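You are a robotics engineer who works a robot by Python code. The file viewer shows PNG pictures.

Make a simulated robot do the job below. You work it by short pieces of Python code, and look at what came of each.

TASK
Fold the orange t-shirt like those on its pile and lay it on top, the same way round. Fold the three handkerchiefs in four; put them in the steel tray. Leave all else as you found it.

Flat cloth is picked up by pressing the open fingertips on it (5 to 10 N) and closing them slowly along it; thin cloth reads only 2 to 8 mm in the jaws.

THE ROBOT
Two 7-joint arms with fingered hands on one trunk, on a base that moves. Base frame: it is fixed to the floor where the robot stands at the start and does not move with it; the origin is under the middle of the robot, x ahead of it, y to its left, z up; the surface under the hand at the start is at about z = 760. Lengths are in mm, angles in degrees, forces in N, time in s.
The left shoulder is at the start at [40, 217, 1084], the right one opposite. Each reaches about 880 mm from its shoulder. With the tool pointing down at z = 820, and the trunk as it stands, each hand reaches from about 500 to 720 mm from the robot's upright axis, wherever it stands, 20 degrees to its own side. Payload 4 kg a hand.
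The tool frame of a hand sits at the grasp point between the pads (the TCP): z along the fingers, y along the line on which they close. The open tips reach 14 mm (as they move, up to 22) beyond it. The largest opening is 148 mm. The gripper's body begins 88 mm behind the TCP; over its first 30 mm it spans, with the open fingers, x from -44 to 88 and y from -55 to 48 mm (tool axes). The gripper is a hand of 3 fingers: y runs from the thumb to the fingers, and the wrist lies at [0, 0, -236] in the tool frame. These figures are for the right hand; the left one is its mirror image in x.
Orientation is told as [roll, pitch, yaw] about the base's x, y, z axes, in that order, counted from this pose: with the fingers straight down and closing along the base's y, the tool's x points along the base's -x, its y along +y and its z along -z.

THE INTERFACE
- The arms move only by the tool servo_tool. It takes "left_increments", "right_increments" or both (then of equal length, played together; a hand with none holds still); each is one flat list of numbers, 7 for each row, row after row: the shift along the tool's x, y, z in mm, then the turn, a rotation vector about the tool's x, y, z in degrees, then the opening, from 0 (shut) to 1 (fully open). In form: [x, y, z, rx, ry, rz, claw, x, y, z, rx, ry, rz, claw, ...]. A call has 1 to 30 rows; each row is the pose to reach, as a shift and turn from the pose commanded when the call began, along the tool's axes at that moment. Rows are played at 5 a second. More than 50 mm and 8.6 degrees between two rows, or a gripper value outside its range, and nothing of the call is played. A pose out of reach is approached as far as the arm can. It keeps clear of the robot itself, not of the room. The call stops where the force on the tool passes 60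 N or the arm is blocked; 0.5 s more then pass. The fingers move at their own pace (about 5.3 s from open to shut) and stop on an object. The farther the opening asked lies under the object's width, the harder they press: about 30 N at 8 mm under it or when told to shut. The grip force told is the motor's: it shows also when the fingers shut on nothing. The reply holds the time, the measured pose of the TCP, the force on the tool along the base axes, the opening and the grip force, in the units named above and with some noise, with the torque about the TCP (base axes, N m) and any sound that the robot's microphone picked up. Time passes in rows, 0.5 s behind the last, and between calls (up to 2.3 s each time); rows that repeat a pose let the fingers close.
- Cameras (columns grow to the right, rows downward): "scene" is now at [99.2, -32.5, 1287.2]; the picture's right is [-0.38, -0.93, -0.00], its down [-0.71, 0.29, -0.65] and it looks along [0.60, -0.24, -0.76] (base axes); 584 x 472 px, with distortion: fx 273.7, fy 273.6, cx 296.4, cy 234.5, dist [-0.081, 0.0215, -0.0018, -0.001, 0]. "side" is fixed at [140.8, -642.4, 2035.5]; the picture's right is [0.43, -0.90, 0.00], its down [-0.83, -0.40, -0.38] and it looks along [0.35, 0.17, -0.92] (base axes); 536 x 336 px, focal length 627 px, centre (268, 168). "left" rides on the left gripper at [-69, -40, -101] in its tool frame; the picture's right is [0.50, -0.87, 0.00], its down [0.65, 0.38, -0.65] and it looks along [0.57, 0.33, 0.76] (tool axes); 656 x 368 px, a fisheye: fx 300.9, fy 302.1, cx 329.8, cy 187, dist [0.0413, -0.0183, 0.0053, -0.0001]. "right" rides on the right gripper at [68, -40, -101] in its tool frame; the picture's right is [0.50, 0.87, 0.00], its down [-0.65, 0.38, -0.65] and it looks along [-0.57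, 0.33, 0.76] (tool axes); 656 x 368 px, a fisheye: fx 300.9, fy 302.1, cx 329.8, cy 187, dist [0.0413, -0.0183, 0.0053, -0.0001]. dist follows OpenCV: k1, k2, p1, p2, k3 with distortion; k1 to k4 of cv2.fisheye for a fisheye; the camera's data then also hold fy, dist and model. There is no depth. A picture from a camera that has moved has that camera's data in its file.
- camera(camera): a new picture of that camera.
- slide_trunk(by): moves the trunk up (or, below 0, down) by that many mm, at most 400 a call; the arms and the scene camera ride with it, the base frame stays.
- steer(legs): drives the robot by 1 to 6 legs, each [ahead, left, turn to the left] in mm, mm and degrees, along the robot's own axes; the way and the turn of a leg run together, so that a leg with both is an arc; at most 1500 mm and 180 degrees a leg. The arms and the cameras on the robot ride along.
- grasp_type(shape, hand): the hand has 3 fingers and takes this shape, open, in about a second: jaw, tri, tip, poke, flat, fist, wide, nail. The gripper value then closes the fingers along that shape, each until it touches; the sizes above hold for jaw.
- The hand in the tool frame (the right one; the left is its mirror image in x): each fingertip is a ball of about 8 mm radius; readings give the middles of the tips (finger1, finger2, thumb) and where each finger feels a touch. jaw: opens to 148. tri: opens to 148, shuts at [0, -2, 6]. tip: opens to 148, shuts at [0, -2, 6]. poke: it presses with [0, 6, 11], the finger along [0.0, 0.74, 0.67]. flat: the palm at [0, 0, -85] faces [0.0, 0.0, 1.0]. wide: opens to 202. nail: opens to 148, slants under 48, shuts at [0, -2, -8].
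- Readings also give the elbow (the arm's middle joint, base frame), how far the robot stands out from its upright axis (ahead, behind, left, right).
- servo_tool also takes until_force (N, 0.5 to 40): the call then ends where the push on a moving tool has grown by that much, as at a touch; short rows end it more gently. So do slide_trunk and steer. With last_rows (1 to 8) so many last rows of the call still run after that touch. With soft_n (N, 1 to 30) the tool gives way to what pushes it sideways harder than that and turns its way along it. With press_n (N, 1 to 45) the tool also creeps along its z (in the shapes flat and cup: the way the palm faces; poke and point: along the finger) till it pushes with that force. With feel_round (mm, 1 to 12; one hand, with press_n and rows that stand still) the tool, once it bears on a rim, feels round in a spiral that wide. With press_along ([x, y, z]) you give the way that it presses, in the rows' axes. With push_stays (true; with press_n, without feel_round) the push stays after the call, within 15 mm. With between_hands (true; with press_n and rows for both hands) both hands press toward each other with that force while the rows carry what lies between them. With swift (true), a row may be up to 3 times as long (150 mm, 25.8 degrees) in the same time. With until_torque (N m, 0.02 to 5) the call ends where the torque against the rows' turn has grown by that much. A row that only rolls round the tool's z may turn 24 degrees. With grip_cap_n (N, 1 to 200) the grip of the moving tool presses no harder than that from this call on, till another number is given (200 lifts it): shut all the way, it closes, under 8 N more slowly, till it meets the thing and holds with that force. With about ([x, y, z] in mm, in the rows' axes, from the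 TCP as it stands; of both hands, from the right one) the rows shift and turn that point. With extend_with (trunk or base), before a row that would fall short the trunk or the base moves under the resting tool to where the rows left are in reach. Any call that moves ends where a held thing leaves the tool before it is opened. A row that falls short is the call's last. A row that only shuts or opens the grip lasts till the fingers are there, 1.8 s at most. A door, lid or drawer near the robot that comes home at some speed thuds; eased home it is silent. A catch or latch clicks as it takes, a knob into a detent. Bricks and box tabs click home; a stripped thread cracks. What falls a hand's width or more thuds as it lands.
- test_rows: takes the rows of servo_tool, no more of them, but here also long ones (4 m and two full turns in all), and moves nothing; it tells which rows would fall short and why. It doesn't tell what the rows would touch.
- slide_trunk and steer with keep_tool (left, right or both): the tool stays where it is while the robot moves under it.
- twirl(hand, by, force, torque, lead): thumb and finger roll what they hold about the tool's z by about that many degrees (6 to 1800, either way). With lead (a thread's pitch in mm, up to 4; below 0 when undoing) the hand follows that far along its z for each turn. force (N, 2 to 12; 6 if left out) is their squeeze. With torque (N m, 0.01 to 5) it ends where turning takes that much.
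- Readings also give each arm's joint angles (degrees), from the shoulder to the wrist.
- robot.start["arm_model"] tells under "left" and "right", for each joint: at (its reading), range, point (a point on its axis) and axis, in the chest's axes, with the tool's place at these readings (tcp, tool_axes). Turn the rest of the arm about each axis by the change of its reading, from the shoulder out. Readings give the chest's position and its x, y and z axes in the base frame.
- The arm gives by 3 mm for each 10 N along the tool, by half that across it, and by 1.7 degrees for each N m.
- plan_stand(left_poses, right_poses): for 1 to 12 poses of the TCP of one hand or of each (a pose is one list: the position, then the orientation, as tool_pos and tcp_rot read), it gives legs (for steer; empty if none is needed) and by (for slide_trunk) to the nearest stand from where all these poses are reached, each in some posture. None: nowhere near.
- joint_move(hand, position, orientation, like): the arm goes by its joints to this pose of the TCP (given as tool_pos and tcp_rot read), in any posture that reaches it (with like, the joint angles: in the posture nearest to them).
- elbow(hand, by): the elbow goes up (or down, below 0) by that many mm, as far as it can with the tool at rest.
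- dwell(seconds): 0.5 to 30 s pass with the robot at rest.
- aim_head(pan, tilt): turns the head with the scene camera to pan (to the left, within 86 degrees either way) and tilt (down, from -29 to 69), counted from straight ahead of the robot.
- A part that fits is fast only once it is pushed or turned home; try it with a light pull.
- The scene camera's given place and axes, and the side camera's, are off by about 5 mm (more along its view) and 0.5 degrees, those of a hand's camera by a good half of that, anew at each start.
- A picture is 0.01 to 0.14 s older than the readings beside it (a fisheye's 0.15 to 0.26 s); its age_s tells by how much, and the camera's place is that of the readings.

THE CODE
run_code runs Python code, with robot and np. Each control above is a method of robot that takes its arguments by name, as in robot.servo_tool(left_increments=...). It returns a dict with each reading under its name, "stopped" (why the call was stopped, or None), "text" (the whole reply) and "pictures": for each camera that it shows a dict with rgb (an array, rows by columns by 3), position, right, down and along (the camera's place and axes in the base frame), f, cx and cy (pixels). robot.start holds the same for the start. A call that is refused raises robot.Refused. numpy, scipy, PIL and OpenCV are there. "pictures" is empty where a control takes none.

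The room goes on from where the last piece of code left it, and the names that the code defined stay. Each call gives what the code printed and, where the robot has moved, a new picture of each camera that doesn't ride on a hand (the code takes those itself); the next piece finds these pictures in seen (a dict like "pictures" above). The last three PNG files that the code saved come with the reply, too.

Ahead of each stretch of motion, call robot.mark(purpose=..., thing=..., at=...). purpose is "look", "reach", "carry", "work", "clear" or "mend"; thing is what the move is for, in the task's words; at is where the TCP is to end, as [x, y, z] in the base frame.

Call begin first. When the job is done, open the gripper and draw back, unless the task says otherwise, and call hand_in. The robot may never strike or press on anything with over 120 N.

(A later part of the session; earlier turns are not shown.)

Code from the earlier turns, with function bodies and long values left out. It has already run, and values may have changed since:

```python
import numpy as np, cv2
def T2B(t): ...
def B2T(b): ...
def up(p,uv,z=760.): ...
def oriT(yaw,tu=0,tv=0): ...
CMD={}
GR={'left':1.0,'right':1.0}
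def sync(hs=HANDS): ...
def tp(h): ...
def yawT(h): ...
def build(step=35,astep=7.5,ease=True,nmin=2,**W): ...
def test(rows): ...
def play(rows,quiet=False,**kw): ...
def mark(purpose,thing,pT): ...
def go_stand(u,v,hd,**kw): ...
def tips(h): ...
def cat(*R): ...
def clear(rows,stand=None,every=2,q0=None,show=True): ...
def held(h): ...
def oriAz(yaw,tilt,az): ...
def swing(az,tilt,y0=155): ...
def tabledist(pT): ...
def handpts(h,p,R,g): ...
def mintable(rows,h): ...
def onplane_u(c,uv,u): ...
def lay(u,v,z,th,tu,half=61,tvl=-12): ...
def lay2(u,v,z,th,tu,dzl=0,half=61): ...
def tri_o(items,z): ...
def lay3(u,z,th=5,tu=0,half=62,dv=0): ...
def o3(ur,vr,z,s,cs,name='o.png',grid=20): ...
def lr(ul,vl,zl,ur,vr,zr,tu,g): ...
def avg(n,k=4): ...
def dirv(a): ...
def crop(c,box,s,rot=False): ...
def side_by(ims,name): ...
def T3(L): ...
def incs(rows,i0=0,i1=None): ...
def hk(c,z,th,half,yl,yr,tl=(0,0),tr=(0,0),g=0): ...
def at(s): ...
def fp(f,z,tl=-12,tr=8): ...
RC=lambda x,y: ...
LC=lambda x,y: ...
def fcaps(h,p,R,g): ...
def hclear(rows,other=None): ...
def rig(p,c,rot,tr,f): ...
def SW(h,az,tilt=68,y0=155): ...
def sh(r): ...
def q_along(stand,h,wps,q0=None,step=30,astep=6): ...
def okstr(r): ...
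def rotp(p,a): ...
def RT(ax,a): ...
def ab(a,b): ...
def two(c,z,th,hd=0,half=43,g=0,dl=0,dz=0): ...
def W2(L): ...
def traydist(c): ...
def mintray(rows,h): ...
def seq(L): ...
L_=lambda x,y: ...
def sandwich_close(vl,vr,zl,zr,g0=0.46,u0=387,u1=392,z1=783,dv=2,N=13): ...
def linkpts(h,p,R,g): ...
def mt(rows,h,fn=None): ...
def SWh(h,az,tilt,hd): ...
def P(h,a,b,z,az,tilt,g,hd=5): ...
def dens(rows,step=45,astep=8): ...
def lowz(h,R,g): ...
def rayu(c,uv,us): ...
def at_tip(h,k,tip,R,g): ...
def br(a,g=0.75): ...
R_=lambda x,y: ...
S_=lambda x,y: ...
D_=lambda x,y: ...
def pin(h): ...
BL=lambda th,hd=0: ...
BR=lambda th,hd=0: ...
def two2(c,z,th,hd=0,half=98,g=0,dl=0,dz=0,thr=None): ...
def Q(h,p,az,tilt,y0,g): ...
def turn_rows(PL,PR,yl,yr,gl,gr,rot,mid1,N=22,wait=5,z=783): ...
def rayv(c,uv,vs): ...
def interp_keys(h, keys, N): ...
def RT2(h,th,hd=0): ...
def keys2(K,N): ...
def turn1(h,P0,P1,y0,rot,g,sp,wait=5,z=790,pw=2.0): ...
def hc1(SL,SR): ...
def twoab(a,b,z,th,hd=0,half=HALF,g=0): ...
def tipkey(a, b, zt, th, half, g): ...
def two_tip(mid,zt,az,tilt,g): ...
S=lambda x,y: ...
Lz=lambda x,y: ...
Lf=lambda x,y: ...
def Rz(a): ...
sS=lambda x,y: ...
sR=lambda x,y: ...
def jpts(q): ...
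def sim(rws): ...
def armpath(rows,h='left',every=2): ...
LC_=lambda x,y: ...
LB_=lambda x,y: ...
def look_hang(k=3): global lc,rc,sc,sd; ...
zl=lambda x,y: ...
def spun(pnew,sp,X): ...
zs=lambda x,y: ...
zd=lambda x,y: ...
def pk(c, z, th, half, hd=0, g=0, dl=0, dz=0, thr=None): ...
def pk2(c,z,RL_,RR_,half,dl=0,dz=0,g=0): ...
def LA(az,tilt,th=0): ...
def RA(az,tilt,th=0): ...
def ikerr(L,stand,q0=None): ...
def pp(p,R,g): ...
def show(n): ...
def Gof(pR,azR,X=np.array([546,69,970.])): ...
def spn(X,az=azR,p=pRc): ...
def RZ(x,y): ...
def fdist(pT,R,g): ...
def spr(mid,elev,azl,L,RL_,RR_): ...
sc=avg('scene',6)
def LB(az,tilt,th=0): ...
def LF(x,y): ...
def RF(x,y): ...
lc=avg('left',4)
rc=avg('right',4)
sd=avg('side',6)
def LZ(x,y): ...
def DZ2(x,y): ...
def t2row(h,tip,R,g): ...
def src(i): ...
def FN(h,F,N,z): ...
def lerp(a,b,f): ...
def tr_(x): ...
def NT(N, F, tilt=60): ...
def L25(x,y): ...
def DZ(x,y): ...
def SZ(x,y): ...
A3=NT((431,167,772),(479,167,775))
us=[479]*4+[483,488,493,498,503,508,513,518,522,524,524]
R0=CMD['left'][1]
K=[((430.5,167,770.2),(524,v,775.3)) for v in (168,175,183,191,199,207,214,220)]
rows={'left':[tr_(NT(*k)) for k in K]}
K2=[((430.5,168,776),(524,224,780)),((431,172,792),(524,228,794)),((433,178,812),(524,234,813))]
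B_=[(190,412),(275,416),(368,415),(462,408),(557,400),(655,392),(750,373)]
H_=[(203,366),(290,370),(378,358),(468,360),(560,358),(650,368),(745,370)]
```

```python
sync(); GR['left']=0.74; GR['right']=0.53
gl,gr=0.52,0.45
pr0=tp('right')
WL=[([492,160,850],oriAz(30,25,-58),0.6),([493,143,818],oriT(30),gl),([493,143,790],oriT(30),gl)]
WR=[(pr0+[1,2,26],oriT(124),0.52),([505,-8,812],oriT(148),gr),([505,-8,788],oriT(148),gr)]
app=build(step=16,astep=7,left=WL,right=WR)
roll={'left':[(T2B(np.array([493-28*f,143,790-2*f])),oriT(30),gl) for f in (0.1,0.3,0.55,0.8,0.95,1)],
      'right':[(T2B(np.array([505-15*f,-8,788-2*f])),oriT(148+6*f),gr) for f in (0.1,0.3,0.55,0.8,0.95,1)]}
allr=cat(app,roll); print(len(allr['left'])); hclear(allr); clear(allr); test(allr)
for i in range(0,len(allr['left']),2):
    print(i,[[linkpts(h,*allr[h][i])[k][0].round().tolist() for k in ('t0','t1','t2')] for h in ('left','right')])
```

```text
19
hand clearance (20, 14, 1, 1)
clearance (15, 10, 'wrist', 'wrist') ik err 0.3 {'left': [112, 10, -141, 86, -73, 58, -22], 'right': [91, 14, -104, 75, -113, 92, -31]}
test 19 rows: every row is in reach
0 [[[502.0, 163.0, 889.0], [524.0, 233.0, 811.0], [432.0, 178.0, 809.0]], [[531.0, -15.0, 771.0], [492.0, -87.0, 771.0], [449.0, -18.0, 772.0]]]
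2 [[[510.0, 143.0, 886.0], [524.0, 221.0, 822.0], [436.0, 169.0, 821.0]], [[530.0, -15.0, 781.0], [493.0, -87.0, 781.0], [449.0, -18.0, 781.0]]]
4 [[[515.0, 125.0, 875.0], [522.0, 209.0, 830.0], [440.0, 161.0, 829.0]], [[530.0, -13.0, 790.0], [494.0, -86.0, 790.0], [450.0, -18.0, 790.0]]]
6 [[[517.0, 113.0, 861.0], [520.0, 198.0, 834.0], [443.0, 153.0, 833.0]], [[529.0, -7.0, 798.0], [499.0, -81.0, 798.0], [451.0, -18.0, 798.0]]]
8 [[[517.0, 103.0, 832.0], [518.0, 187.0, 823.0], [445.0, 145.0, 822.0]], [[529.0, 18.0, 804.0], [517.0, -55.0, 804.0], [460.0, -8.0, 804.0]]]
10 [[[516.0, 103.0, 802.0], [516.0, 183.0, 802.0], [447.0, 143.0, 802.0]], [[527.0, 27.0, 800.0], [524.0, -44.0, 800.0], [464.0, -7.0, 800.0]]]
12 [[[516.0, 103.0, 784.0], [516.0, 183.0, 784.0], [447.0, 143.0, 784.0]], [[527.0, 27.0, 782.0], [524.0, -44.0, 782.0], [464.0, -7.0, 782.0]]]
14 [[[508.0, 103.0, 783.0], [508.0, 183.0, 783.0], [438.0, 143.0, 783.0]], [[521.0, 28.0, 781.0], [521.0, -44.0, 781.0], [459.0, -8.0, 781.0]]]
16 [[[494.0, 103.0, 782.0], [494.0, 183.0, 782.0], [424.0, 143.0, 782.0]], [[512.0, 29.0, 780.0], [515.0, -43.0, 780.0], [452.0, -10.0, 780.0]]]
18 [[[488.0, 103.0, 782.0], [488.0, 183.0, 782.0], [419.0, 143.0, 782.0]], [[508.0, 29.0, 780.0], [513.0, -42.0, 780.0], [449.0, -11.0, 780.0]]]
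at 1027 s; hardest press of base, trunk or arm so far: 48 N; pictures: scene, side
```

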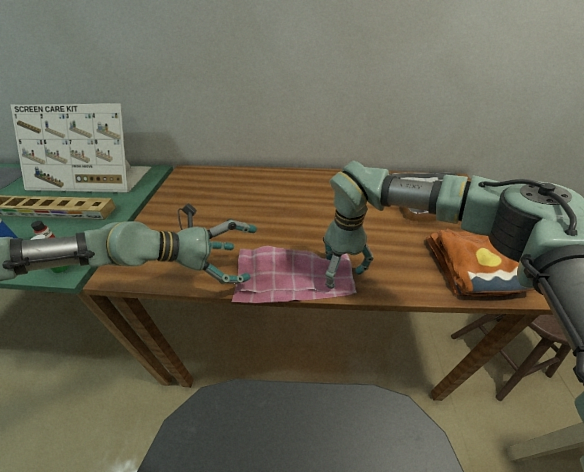

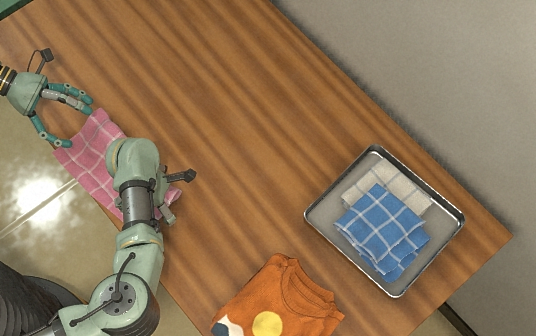

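```python
mark('work','pink handkerchief, even the first fold',B2T(roll['left'][-1][0]))
r=play(allr)
look_hang(3)
side_by([br(crop(sc,(190,210,410,350),4.5),0.75),crop(sd,(20,80,180,240),5)],'a.png')
side_by([crop(lc,(0,0,656,368),1.5),crop(rc,(0,0,656,368),1.5)],'b.png')
print(tips('left').round(),tips('right').round())
```

```text
| left joints allow a turn about the tool's z of: [150.0, -190.0]
  | right joints allow a turn about the tool's z of: [220.0, -140.0]
  | hardest press of base, trunk or arm so far: 48 N
L T [465.1 141.6 787.8] yaw 30.0 zT [-0.  0. -1.] F [0.5 0.2 0.8] w 77.0 gf 0.1 q [107, 16, -128, 88, -89, 69, -18]
R T [490.9  -9.4 783.3] yaw 153.8 zT [ 0. -0. -1.] F [ 0.3 -0.6 -1.6] w 66.4 gf 0.1 q [92, 14, -104, 76, -114, 92, -29]
t 1032.2 stand [ -70.3   39.7    0.2 1077.7]
[[488. 182. 782.]
 [419. 142. 782.]
 [488. 101. 782.]] [[514. -44. 778.]
 [449. -13. 777.]
 [509.  29. 777.]]
at 1032 s; hardest press of base, trunk or arm so far: 48 N; pictures: scene, side, a.png, b.png
```

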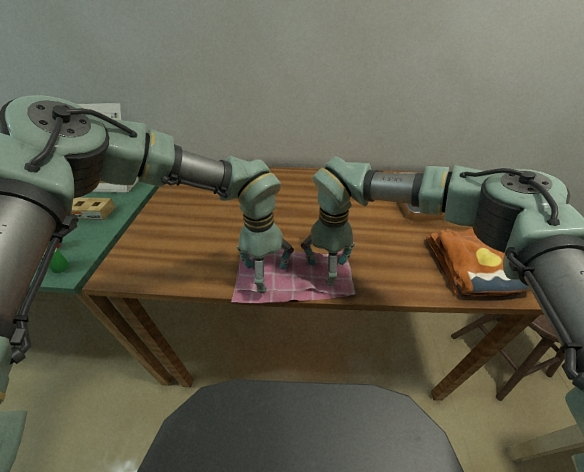

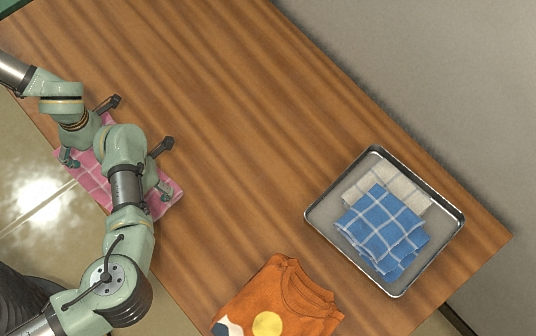

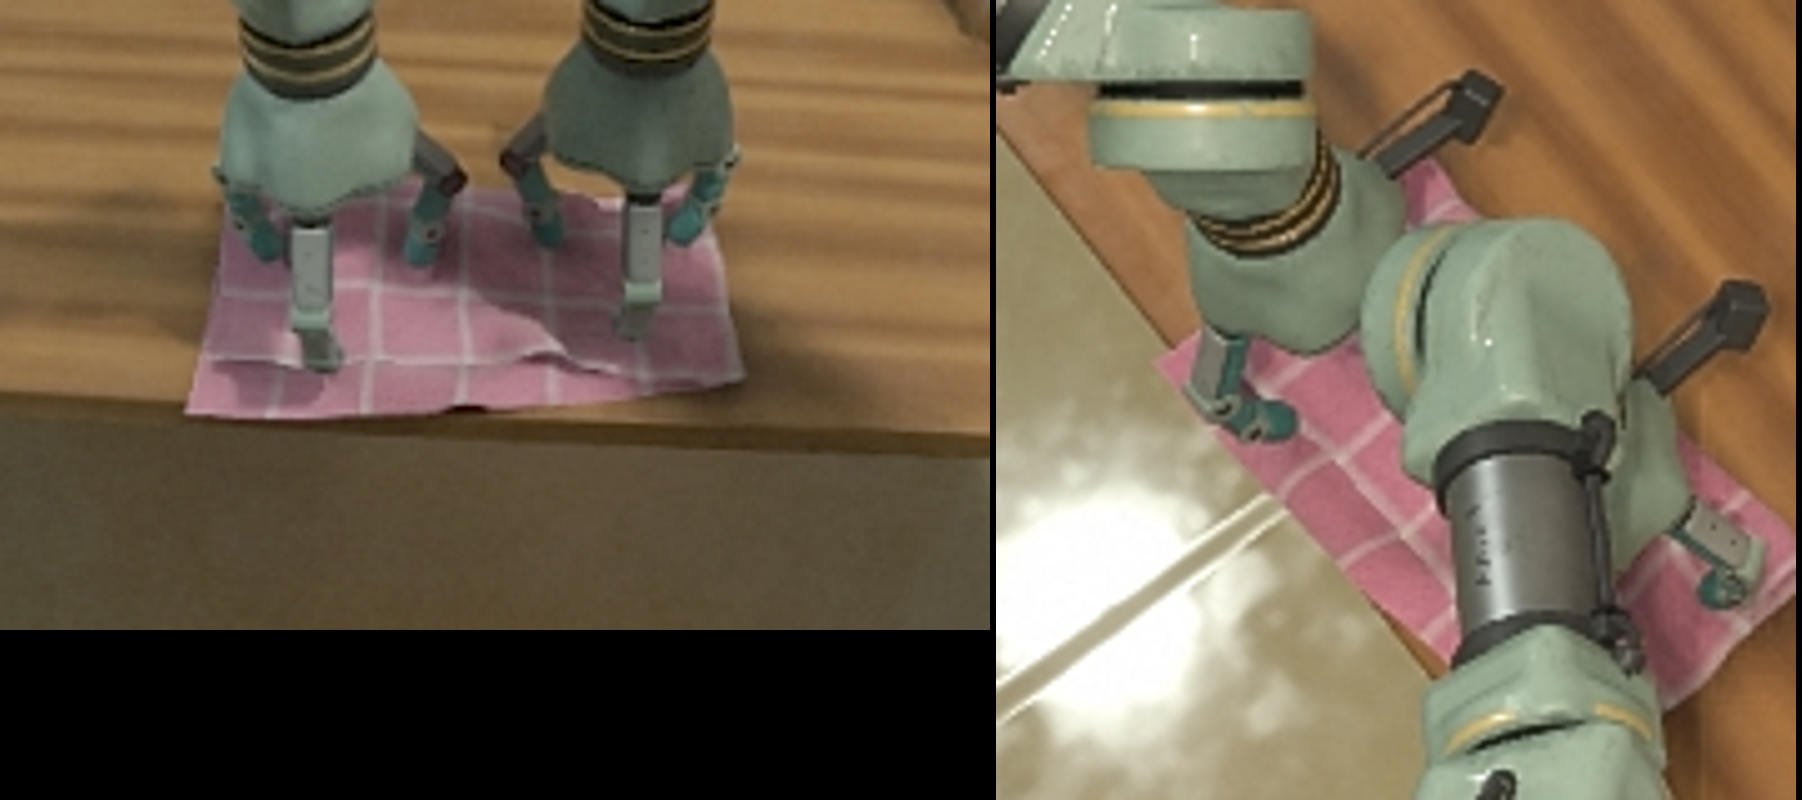

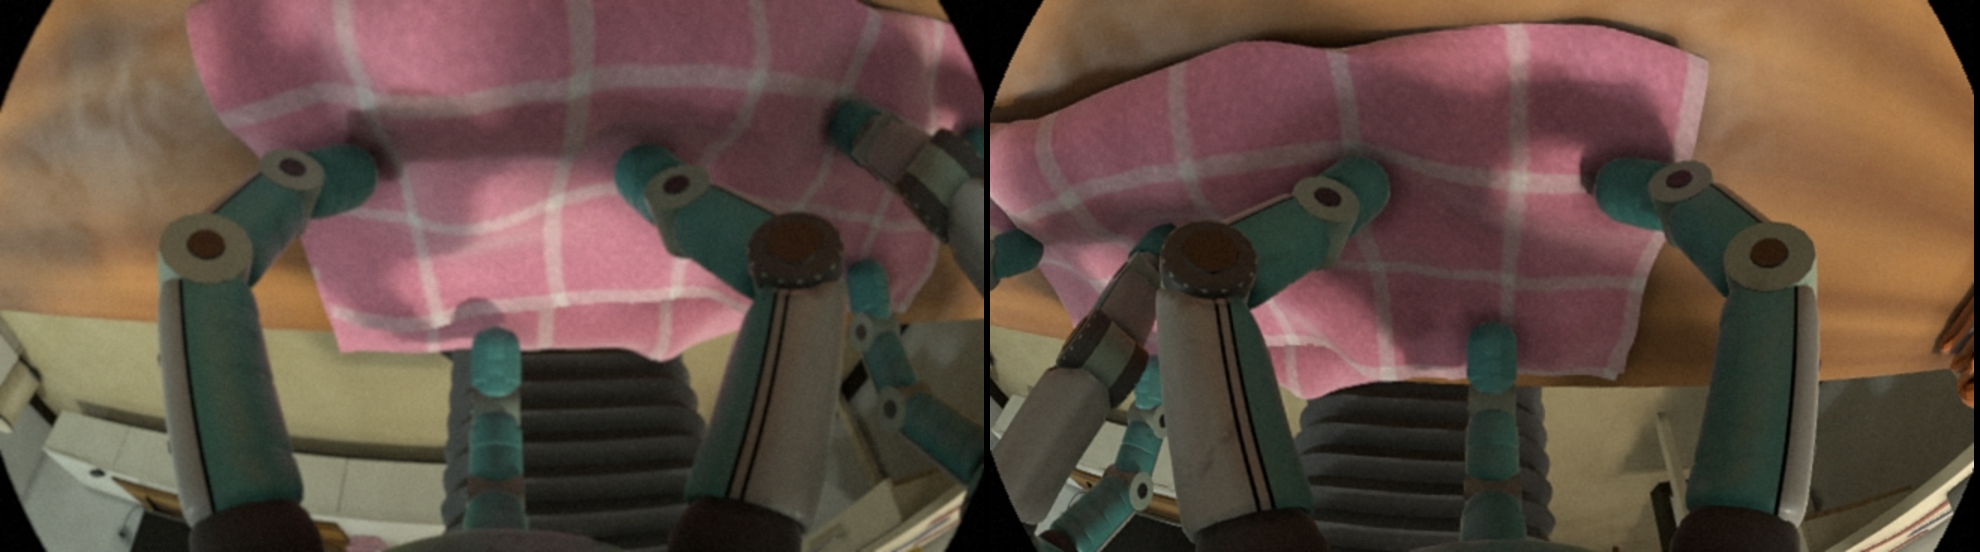

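```python
sync(); GR['left']=gl; GR['right']=gr
pl=B2T(CMD['left'][0]); pr=B2T(CMD['right'][0]); print(pl,pr)
fs=[0,0,0.1,0.3,0.55,0.8,0.95,1]; zs_=[783.5,781,781,781,781,781,781,781]
def rot2(a): a=np.radians(a); return np.array([[np.cos(a),-np.sin(a)],[np.sin(a),np.cos(a)]])
piv=np.array([514,-44.])
rows={'left':[(T2B(np.array([465-27*f,141.6,z])),oriT(30),gl) for f,z in zip(fs,zs_)],
      'right':[(T2B(np.array(list(piv+rot2(6*f)@(pr[:2]-piv))+[pr[2]])),oriT(153.8+6*f),gr) for f in fs]}
hclear(rows)
r=play(rows)
look_hang(3)
side_by([br(crop(sc,(190,210,410,350),4.5),0.75),crop(sd,(20,80,180,240),5)],'a.png')
side_by([crop(lc,(0,0,656,368),1.5),crop(rc,(0,0,656,368),1.5)],'b.png')
print(tips('left').round(),tips('right').round())
```

```text
[465.09124754 141.64568987 787.8       ] [490.90100024  -9.35029241 783.3       ]
hand clearance (21, 1, 1, 1)
  | left joints allow a turn about the tool's z of: [160.0, -180.0]
  | right joints allow a turn about the tool's z of: [230.0, -140.0]
  | hardest press of base, trunk or arm so far: 48 N
L T [438.5 142.6 780.7] yaw 30.0 zT [ 0.  0. -1.] F [ 1.4 -0.2 -0.3] w 77.0 gf 0.0 q [107, 17, -129, 95, -92, 66, -11]
R T [487.3 -12.  783.8] yaw 159.9 zT [ 0.  0. -1.] F [ 0.3 -0.4 -1.2] w 66.4 gf 0.1 q [92, 15, -104, 78, -113, 92, -34]
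t 1034.2 stand [ -70.3   39.7    0.2 1077.7]
[[462. 183. 775.]
 [392. 142. 775.]
 [462. 102. 775.]] [[514. -44. 778.]
 [446. -20. 777.]
 [501.  28. 777.]]
at 1034 s; hardest press of base, trunk or arm so far: 48 N; pictures: scene, side, a.png, b.png
```

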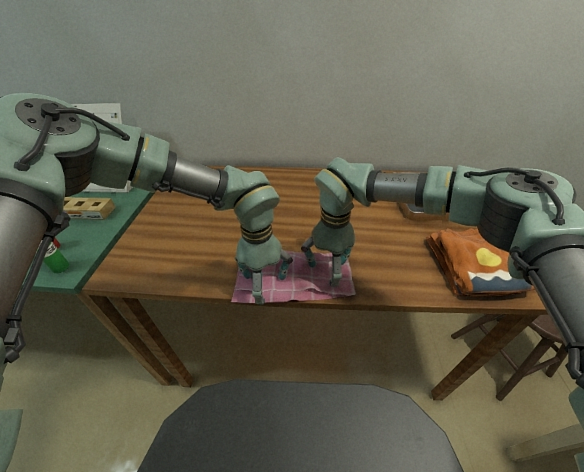

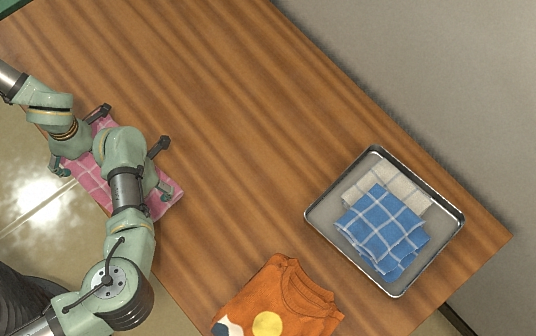

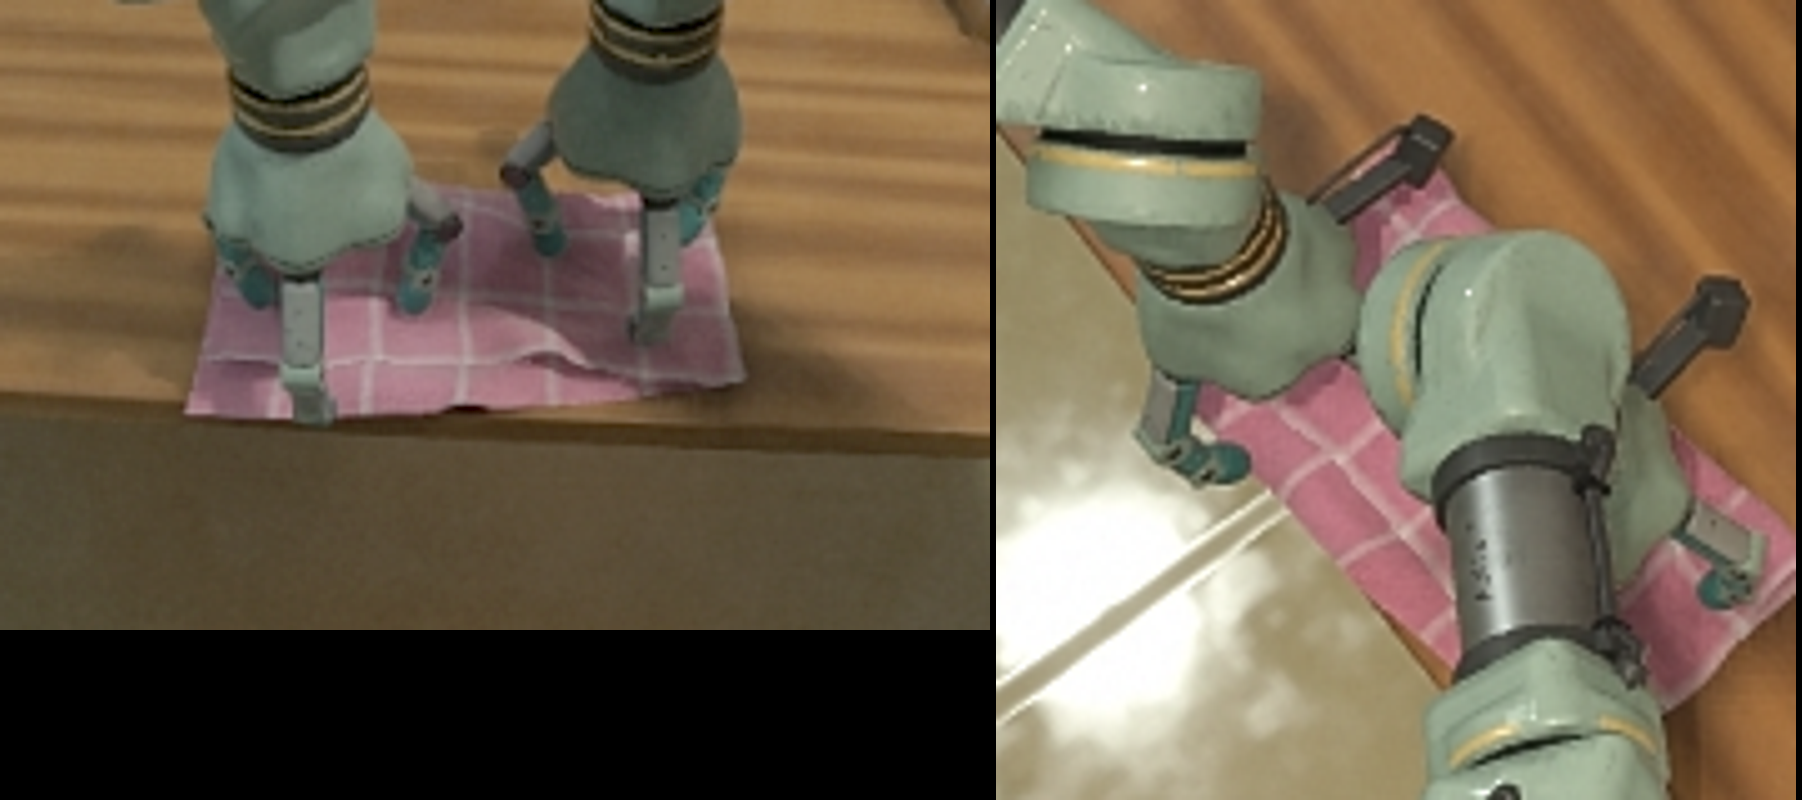

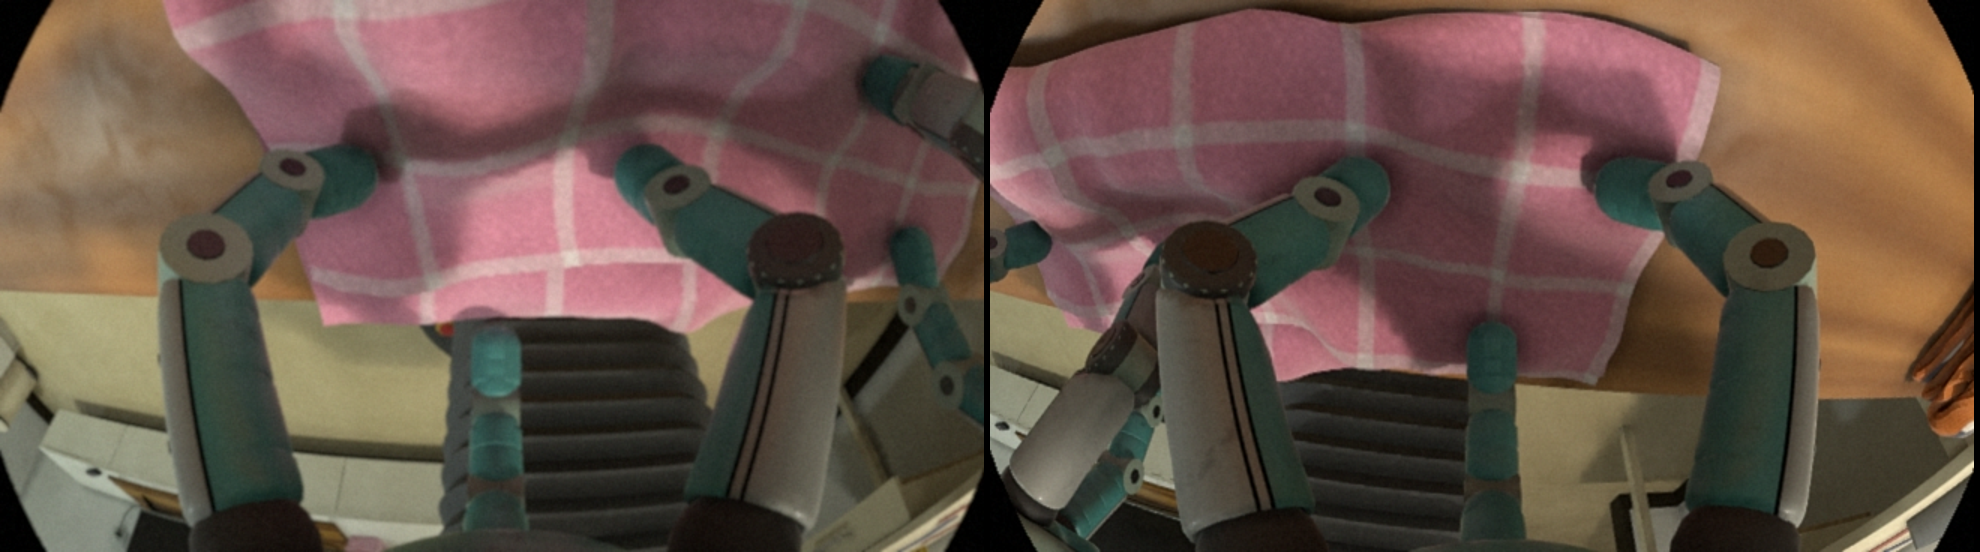

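```python
sync(); GR['left']=gl; GR['right']=gr
print('R corner',T3([(rc,RF(1597,383)),(sc,SZ(745,380))]),'FR',up(rc,RF(1720,66),778),up(rc,RF(1720,66),770))
E0=np.array([485,-62.]); E1=np.array([366,36.]); ROT=-94.5
PLc=np.array([463,145.]); PRc=tp('right')[:2]
m0=(PLc+PRc)/2; m1=E1+rot2(ROT)@(m0-E0); print(m0,m1)
N=22; fs=[0]*3+[0.5-0.5*np.cos(np.pi*(i+1)/N) for i in range(N)]
def rg(P_,f): return m0+(m1-m0)*f+np.array([16*np.sin(np.pi*f),0])+rot2(ROT*f)@(np.array(P_,float)-m0)
rowsB={'left':[(T2B(np.array(list(rg(PLc,f))+[777.])),oriT(30+ROT*f),gl) for f in fs],
       'right':[(T2B(np.array(list(rg(PRc,f))+[777.])),oriT(159.9+ROT*f),gr) for f in fs]}
rowsA={'left':[(T2B(np.array([438.5+24.5*f,142.6+2.4*f,z])),oriT(30),gl) for f,z in ((0.25,782),(0.7,782),(1,781),(1,778))],
       'right':[(T2B(np.array(list(PRc)+[z])),oriT(159.9),gr) for z in (783,782,780,778)]}
allr=cat(rowsA,rowsB); test(allr); hclear(allr); clear(allr); armpath(allr,every=6)
print([rg((421,-69),f).round().tolist() for f in np.linspace(0,1,8)]); print([rg(p,1).round().tolist() for p in [(421,-69),(548,-55),(391,213),(539,220),PLc,PRc]])
```

```text
R corner (array([420., -69., 770.]), [2.6, 2.6]) FR [[554. -59. 778.]] [[553. -64. 770.]]
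[475.13467663  66.48590456] [494.86384975  35.75402399]
test 29 rows: every row is in reach
hand clearance (21, 2, 1, 1)
clearance (-45, 28, 'fore', 'wrist') ik err 1.1 {'left': [87, -16, -128, 11, -83, 96, -159], 'right': [84, 15, -93, 92, -129, 103, 70]}
elbow/wrist [([316, 345, 1162], [444, 143, 1018], np.float64(0.3)), ([319, 339, 1153], [463, 145, 1013], np.float64(0.0)), ([325, 320, 1139], [497, 140, 1013], np.float64(0.0)), ([334, 248, 1099], [558, 105, 1013], np.float64(0.1)), ([322, 165, 1057], [574, 55, 1013], np.float64(0.4)), ([311, 137, 1041], [573, 42, 1013], np.float64(1.1))]
[  87.  -16. -128.   11.  -83.   96. -159.]
[[421.0, -69.0], [401.0, -57.0], [384.0, -38.0], [370.0, -15.0], [361.0, 13.0], [356.0, 43.0], [357.0, 72.0], [364.0, 100.0]]
[[364.0, 100.0], [368.0, -27.0], [648.0, 108.0], [643.0, -40.0], [574.0, 42.0], [416.0, 30.0]]
at 1034 s; hardest press of base, trunk or arm so far: 48 N; pictures: scene, side
```

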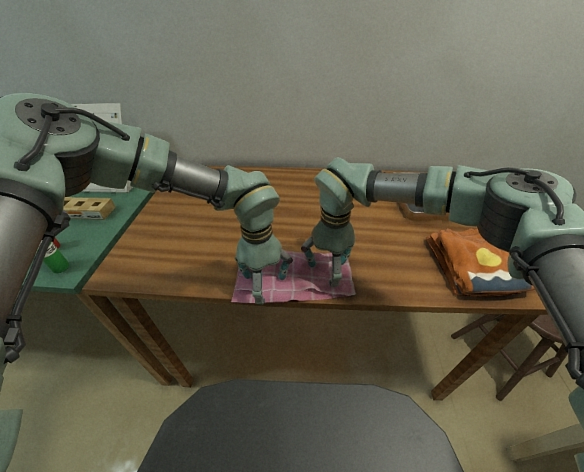

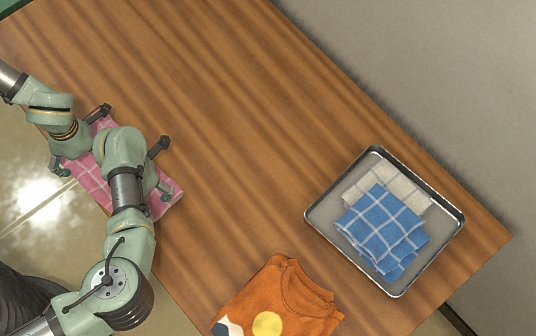

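```python
for su in (0,30,60,90):
    for sv in (40,80):
        print(su,sv,end=' '); clear(allr,stand=(su,sv,0,1077.7))
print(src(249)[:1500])
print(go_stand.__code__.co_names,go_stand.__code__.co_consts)
```

```text
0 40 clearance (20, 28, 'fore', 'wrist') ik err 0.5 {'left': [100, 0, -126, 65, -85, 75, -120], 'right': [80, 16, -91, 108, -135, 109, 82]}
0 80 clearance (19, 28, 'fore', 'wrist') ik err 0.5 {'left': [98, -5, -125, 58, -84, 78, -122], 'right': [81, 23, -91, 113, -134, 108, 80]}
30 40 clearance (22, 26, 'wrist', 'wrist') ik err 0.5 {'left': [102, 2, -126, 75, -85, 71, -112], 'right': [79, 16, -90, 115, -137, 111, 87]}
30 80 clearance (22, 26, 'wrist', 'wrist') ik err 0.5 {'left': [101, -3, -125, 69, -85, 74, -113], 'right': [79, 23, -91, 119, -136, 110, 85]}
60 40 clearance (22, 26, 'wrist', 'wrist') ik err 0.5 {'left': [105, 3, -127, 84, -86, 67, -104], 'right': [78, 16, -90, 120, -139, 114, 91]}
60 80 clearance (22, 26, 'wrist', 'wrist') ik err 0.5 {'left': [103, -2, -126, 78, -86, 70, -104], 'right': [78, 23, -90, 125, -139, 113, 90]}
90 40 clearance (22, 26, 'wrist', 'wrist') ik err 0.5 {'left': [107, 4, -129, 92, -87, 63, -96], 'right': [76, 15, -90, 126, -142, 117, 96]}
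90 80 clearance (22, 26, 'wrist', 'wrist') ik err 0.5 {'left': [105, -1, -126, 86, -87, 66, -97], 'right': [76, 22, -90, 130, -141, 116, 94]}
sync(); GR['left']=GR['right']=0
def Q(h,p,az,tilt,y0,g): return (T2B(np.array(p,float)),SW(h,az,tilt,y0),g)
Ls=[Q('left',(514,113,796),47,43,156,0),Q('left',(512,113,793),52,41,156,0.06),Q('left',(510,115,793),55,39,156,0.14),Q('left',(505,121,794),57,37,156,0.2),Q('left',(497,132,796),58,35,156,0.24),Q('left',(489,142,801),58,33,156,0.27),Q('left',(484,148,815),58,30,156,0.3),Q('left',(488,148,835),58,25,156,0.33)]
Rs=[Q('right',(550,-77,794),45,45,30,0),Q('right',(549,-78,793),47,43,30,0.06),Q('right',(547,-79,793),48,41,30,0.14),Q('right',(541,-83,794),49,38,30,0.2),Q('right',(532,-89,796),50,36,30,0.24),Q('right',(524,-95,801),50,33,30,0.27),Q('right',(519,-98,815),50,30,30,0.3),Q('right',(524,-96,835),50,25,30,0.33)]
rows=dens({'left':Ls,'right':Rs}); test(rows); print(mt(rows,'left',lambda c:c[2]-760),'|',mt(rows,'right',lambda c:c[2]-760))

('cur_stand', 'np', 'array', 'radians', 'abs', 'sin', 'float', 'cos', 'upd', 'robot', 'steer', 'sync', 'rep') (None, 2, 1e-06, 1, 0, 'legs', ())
at 1034 s; hardest press of base, trunk or arm so far: 48 N; pictures: none, as the robot has not moved
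```

```python
mark('work','pink handkerchief, turn for the second fold',[574,42,776])
r=go_stand(20,40,0,keep_tool='both')
sync(); GR['left']=gl; GR['right']=gr
PRc=tp('right')[:2]; pl=tp('left'); print(pl,tp('right'),yawT('left') if False else '')
m0=(PLc+PRc)/2; m1=E1+rot2(ROT)@(m0-E0)
rowsB={'left':[(T2B(np.array(list(rg(PLc,f))+[777.])),oriT(30+ROT*f),gl) for f in fs],
       'right':[(T2B(np.array(list(rg(PRc,f))+[777.])),oriT(159.9+ROT*f),gr) for f in fs]}
rowsA={'left':[(T2B(np.array(list(lerp(pl[:2],PLc,f))+[z])),oriT(30),gl) for f,z in ((0.25,782),(0.7,782),(1,781),(1,778))],
       'right':[(T2B(np.array(list(PRc)+[z])),oriT(159.9),gr) for z in (783,782,780,778)]}
allr=cat(rowsA,rowsB); test(allr); hclear(allr); clear(allr)
```

```text
| hardest press of base, trunk or arm so far: 48 N
L T [436.4 141.8 781.9] yaw 29.8 zT [ 0.  0. -1.] F [0.2 1.  0.2] w 77.0 gf 0.1 q [111, 20, -130, 116, -102, 62, 11]
R T [485.6 -12.4 784.2] yaw 159.7 zT [ 0.01  0.   -1.  ] F [ 0.2 -0.8 -1.3] w 66.4 gf 0.0 q [92, 21, -104, 102, -118, 92, -16]
t 1036.7 stand [  17.2   41.5    0.2 1077.7]
[436.43849525 141.78635288 781.9       ] [485.59143191 -12.43387542 784.2       ] 
test 29 rows: every row is in reach
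hand clearance (21, 2, 1, 1)
clearance (23, 28, 'wrist', 'wrist') ik err 0.5 {'left': [101, 1, -125, 69, -86, 74, -116], 'right': [80, 17, -90, 112, -136, 110, 84]}
at 1037 s; hardest press of base, trunk or arm so far: 48 N; pictures: scene, side
```

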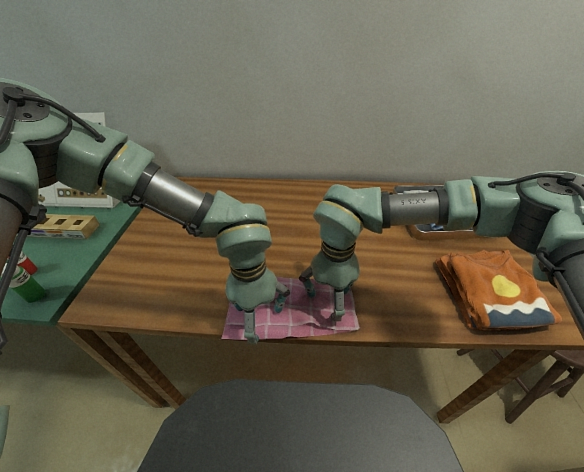

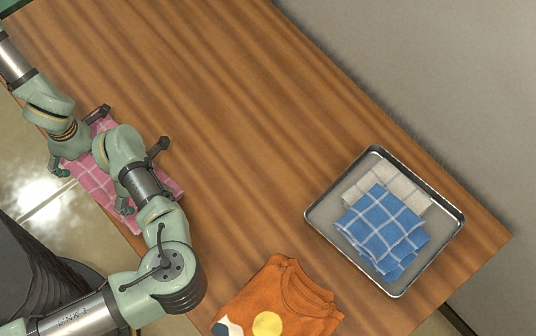

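```python
r=play(rowsA,quiet=True)
r=play(rowsB,press_n=3.0); sync()
look_hang(2)
o3((330,680),(-100,160),768,2.4,[sd,sc],'a.png',20)
side_by([crop(lc,(0,0,656,368),1.5),crop(rc,(0,0,656,368),1.5)],'b.png')
print(tips('left').round(),tips('right').round())
```

```text
| left joints allow a turn about the tool's z of: [50.0, -290.0]
  | right joints allow a turn about the tool's z of: [110.0, -270.0]
  | hardest press of base, trunk or arm so far: 48 N
L T [574.9  41.  776.2] yaw -64.4 zT [ 0. -0. -1.] F [0.3 2.3 2.5] w 77.4 gf 0.1 q [101, 2, -124, 71, -87, 74, -114]
R T [415.8  31.3 775.5] yaw 65.5 zT [-0.    0.01 -1.  ] F [ 0.1 -2.2  3. ] w 67.4 gf 0.0 q [80, 17, -90, 112, -136, 110, 85]
t 1043.7 stand [  17.2   41.5    0.2 1077.8]
[[614.  13. 771.]
 [579.  87. 770.]
 [532.  21. 770.]] [[382.   7. 770.]
 [411.  72. 770.]
 [455.  14. 769.]]
at 1044 s; hardest press of base, trunk or arm so far: 48 N; pictures: scene, side, a.png, b.png
```

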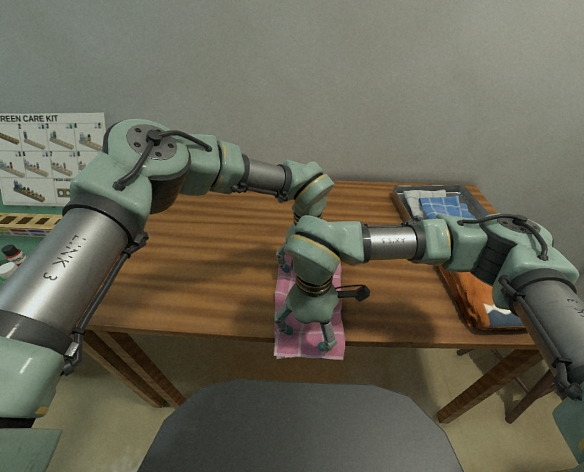

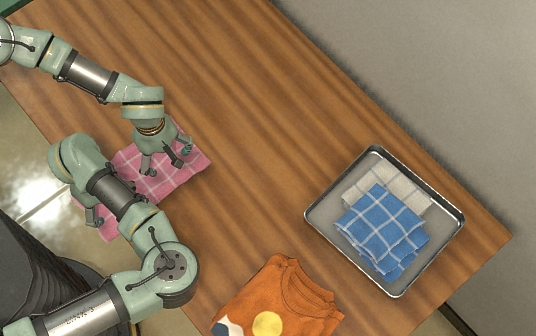

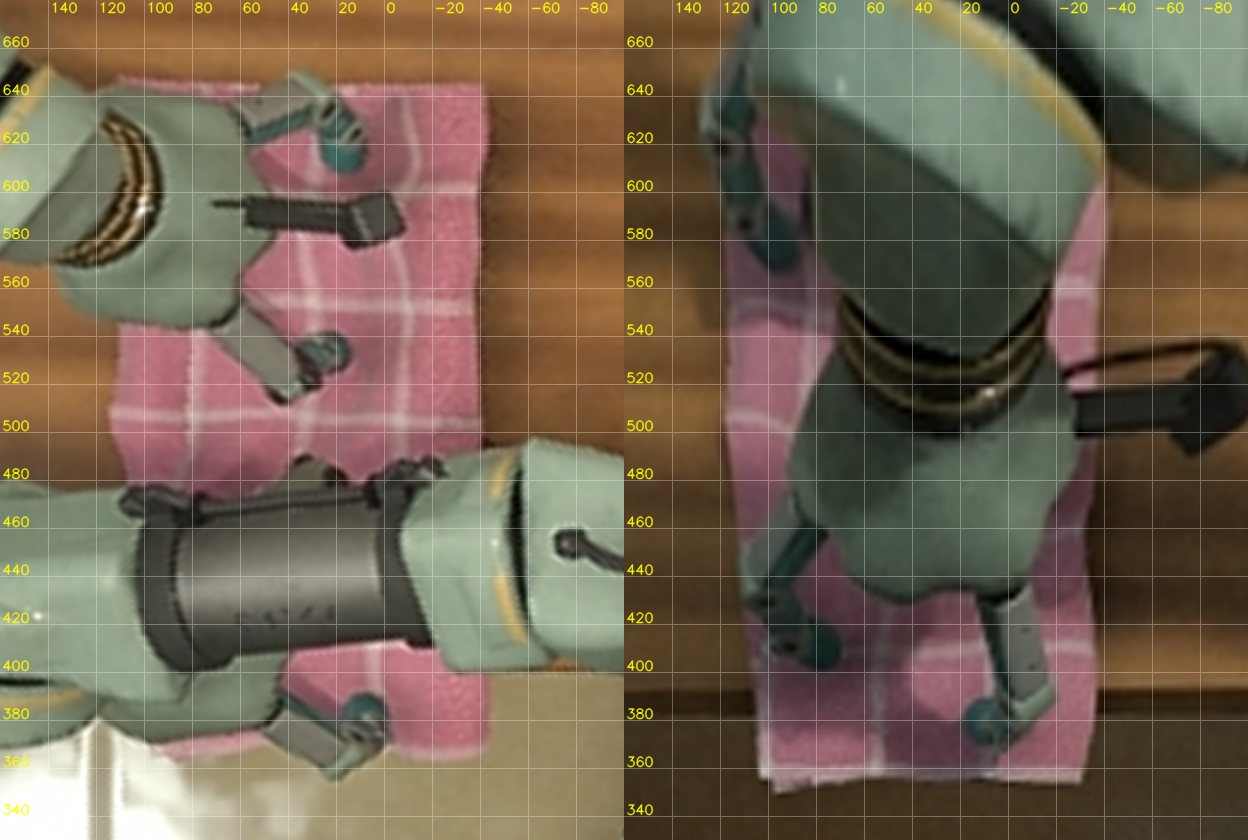

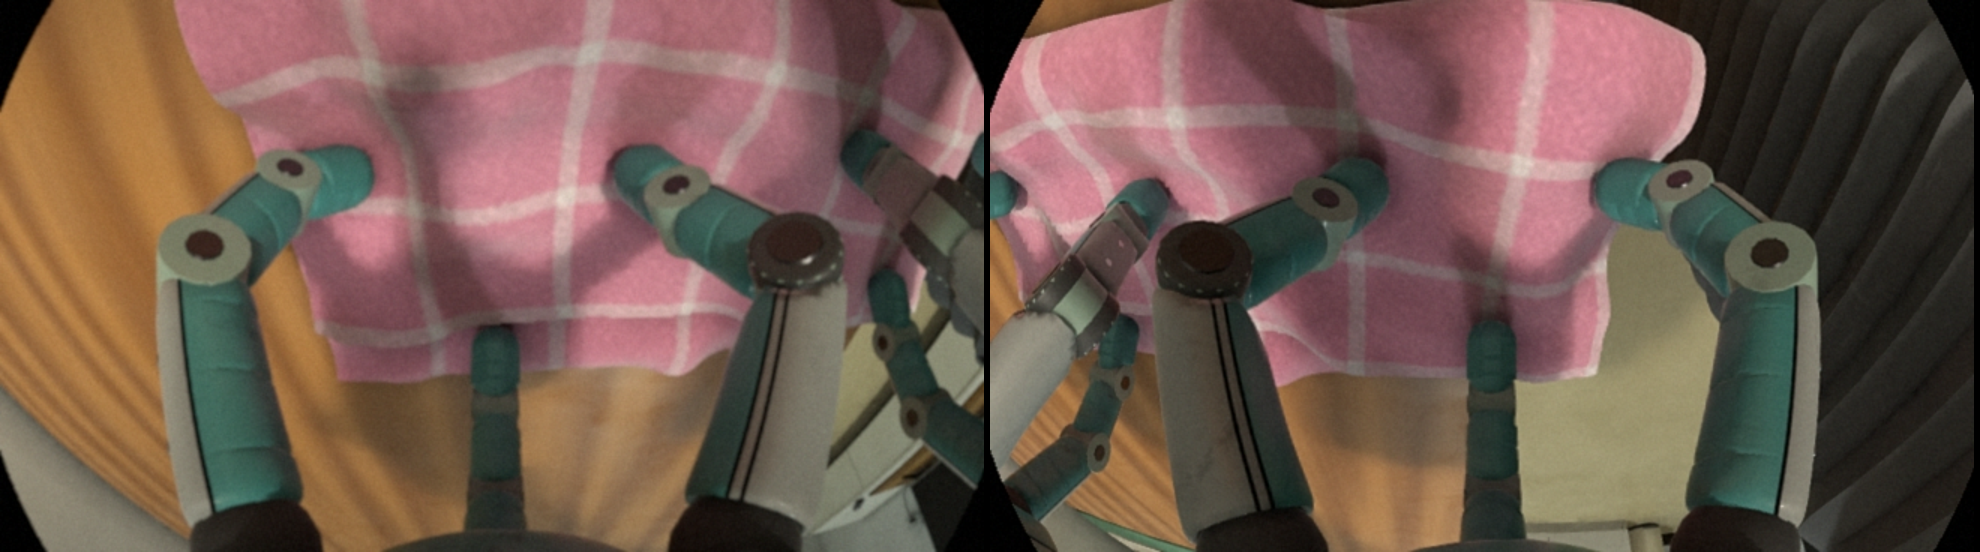

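```python
sync(); GR['left']=gl; GR['right']=gr
pl=tp('left'); pr=tp('right')
W=dict(left=[(pl+[0,2,34],oriT(-62),gl),([570,110,862],oriAz(0,12,-70),0.48),([520,150,872],oriAz(55,32,-66),0.46),([462,150,862],SW('left',60,50,150),0.46)],
       right=[(pr+[0,-2,34],oriT(66),gr),([425,-30,850],oriAz(75,16,70),0.46),([445,-65,862],oriAz(85,34,66),0.46),([462,-80,862],SW('right',60,50,150),0.46)])
rows=build(step=25,astep=8,**W); print(len(rows['left'])); ok=test(rows); clear(rows); hc=hclear(rows); armpath(rows,every=5); print(mt(rows,'left',tabledist)); print(mt(rows,'right',tabledist))
```

```text
24
test 24 rows: every row is in reach
clearance (22, 0, 'wrist', 'wrist') ik err 0.3 {'left': [96, 58, -113, 133, -133, 33, 83], 'right': [58, 61, -64, 132, -125, 56, 54]}
hand clearance (21, 0, 1, 1)
elbow/wrist [([420, 246, 1134], [574, 41, 1022], np.float64(0.3)), ([411, 298, 1171], [573, 91, 1078], np.float64(0.0)), ([391, 372, 1184], [553, 164, 1092], np.float64(0.0)), ([351, 461, 1171], [504, 245, 1082], np.float64(0.0)), ([302, 528, 1136], [419, 294, 1042], np.float64(0.2)), ([274, 557, 1089], [372, 306, 1014], np.float64(0.0))]
[  96.   58. -112.  133. -132.   33.   83.]
t0:12 t0:31 t2:43 t2:52 t2:59 t2:65 t2:70 t2:74 t2:78 t2:80 t2:82 t2:84 t1:86 t1:85 t1:84 t1:83 t1:81 t1:80 t1:76 t1:72 t1:68 t1:63 t1:60 t1:58
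t0:11 t0:31 t0:42 t0:50 t1:54 t1:58 t1:61 t1:63 t1:64 t1:65 t1:66 t1:67 t1:67 t1:68 t1:68 t1:68 t1:67 t1:66 t1:64 t1:63 t1:61 t1:59 t1:58 t1:58
at 1044 s; hardest press of base, trunk or arm so far: 48 N; pictures: scene, side
```

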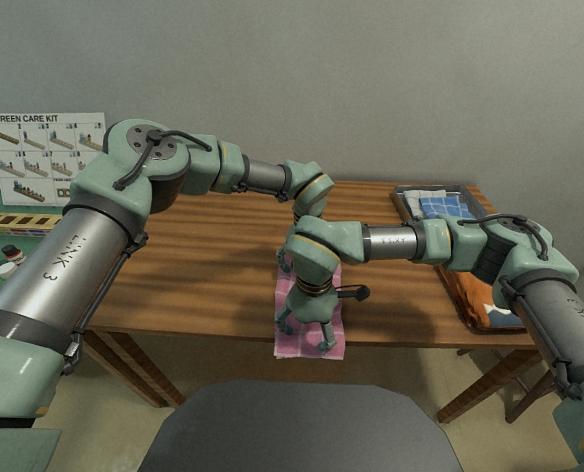

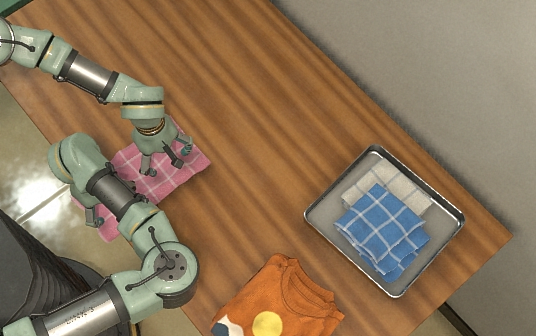

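```python
armpath(rows,'right',every=8)
mark('reach','pink handkerchief, overhanging end',[335,150,862])
r=play(rows,quiet=True)
if not r['stopped']:
    r=go_stand(-110,41.5,0)
look_hang(3)
o3((330,680),(-100,160),768,2.4,[sd,sc],'a.png',20)
side_by([crop(lc,(0,0,656,368),1.5),crop(rc,(0,0,656,368),1.5)],'b.png')
```

```text
elbow/wrist [([411, -250, 1021], [416, 30, 1021], np.float64(0.1)), ([379, -345, 1039], [404, -69, 1076], np.float64(0.0)), ([306, -434, 1012], [392, -173, 1063], np.float64(0.0)), ([235, -478, 983], [372, -236, 1014], np.float64(0.1))]
[  58.   61.  -64.  132. -125.   56.   54.]
  | hardest press of base, trunk or arm so far: 48 N
L T [336.4 149.6 860.5] yaw 99.3 zT [ 0.38 -0.66 -0.65] F [ 0.3 -0.6 -1.1] w 68.2 gf 0.1 q [95, 59, -111, 133, -131, 34, 81]
R T [334.6 -80.9 860.9] yaw 80.2 zT [ 0.39  0.66 -0.65] F [-1.2 -3.3 -3.7] w 68.2 gf 0.0 q [58, 61, -64, 133, -127, 57, 55]
t 1051.2 stand [-107.2   43.6   -0.3 1078.2]
at 1051 s; hardest press of base, trunk or arm so far: 48 N; pictures: scene, side, a.png, b.png
```

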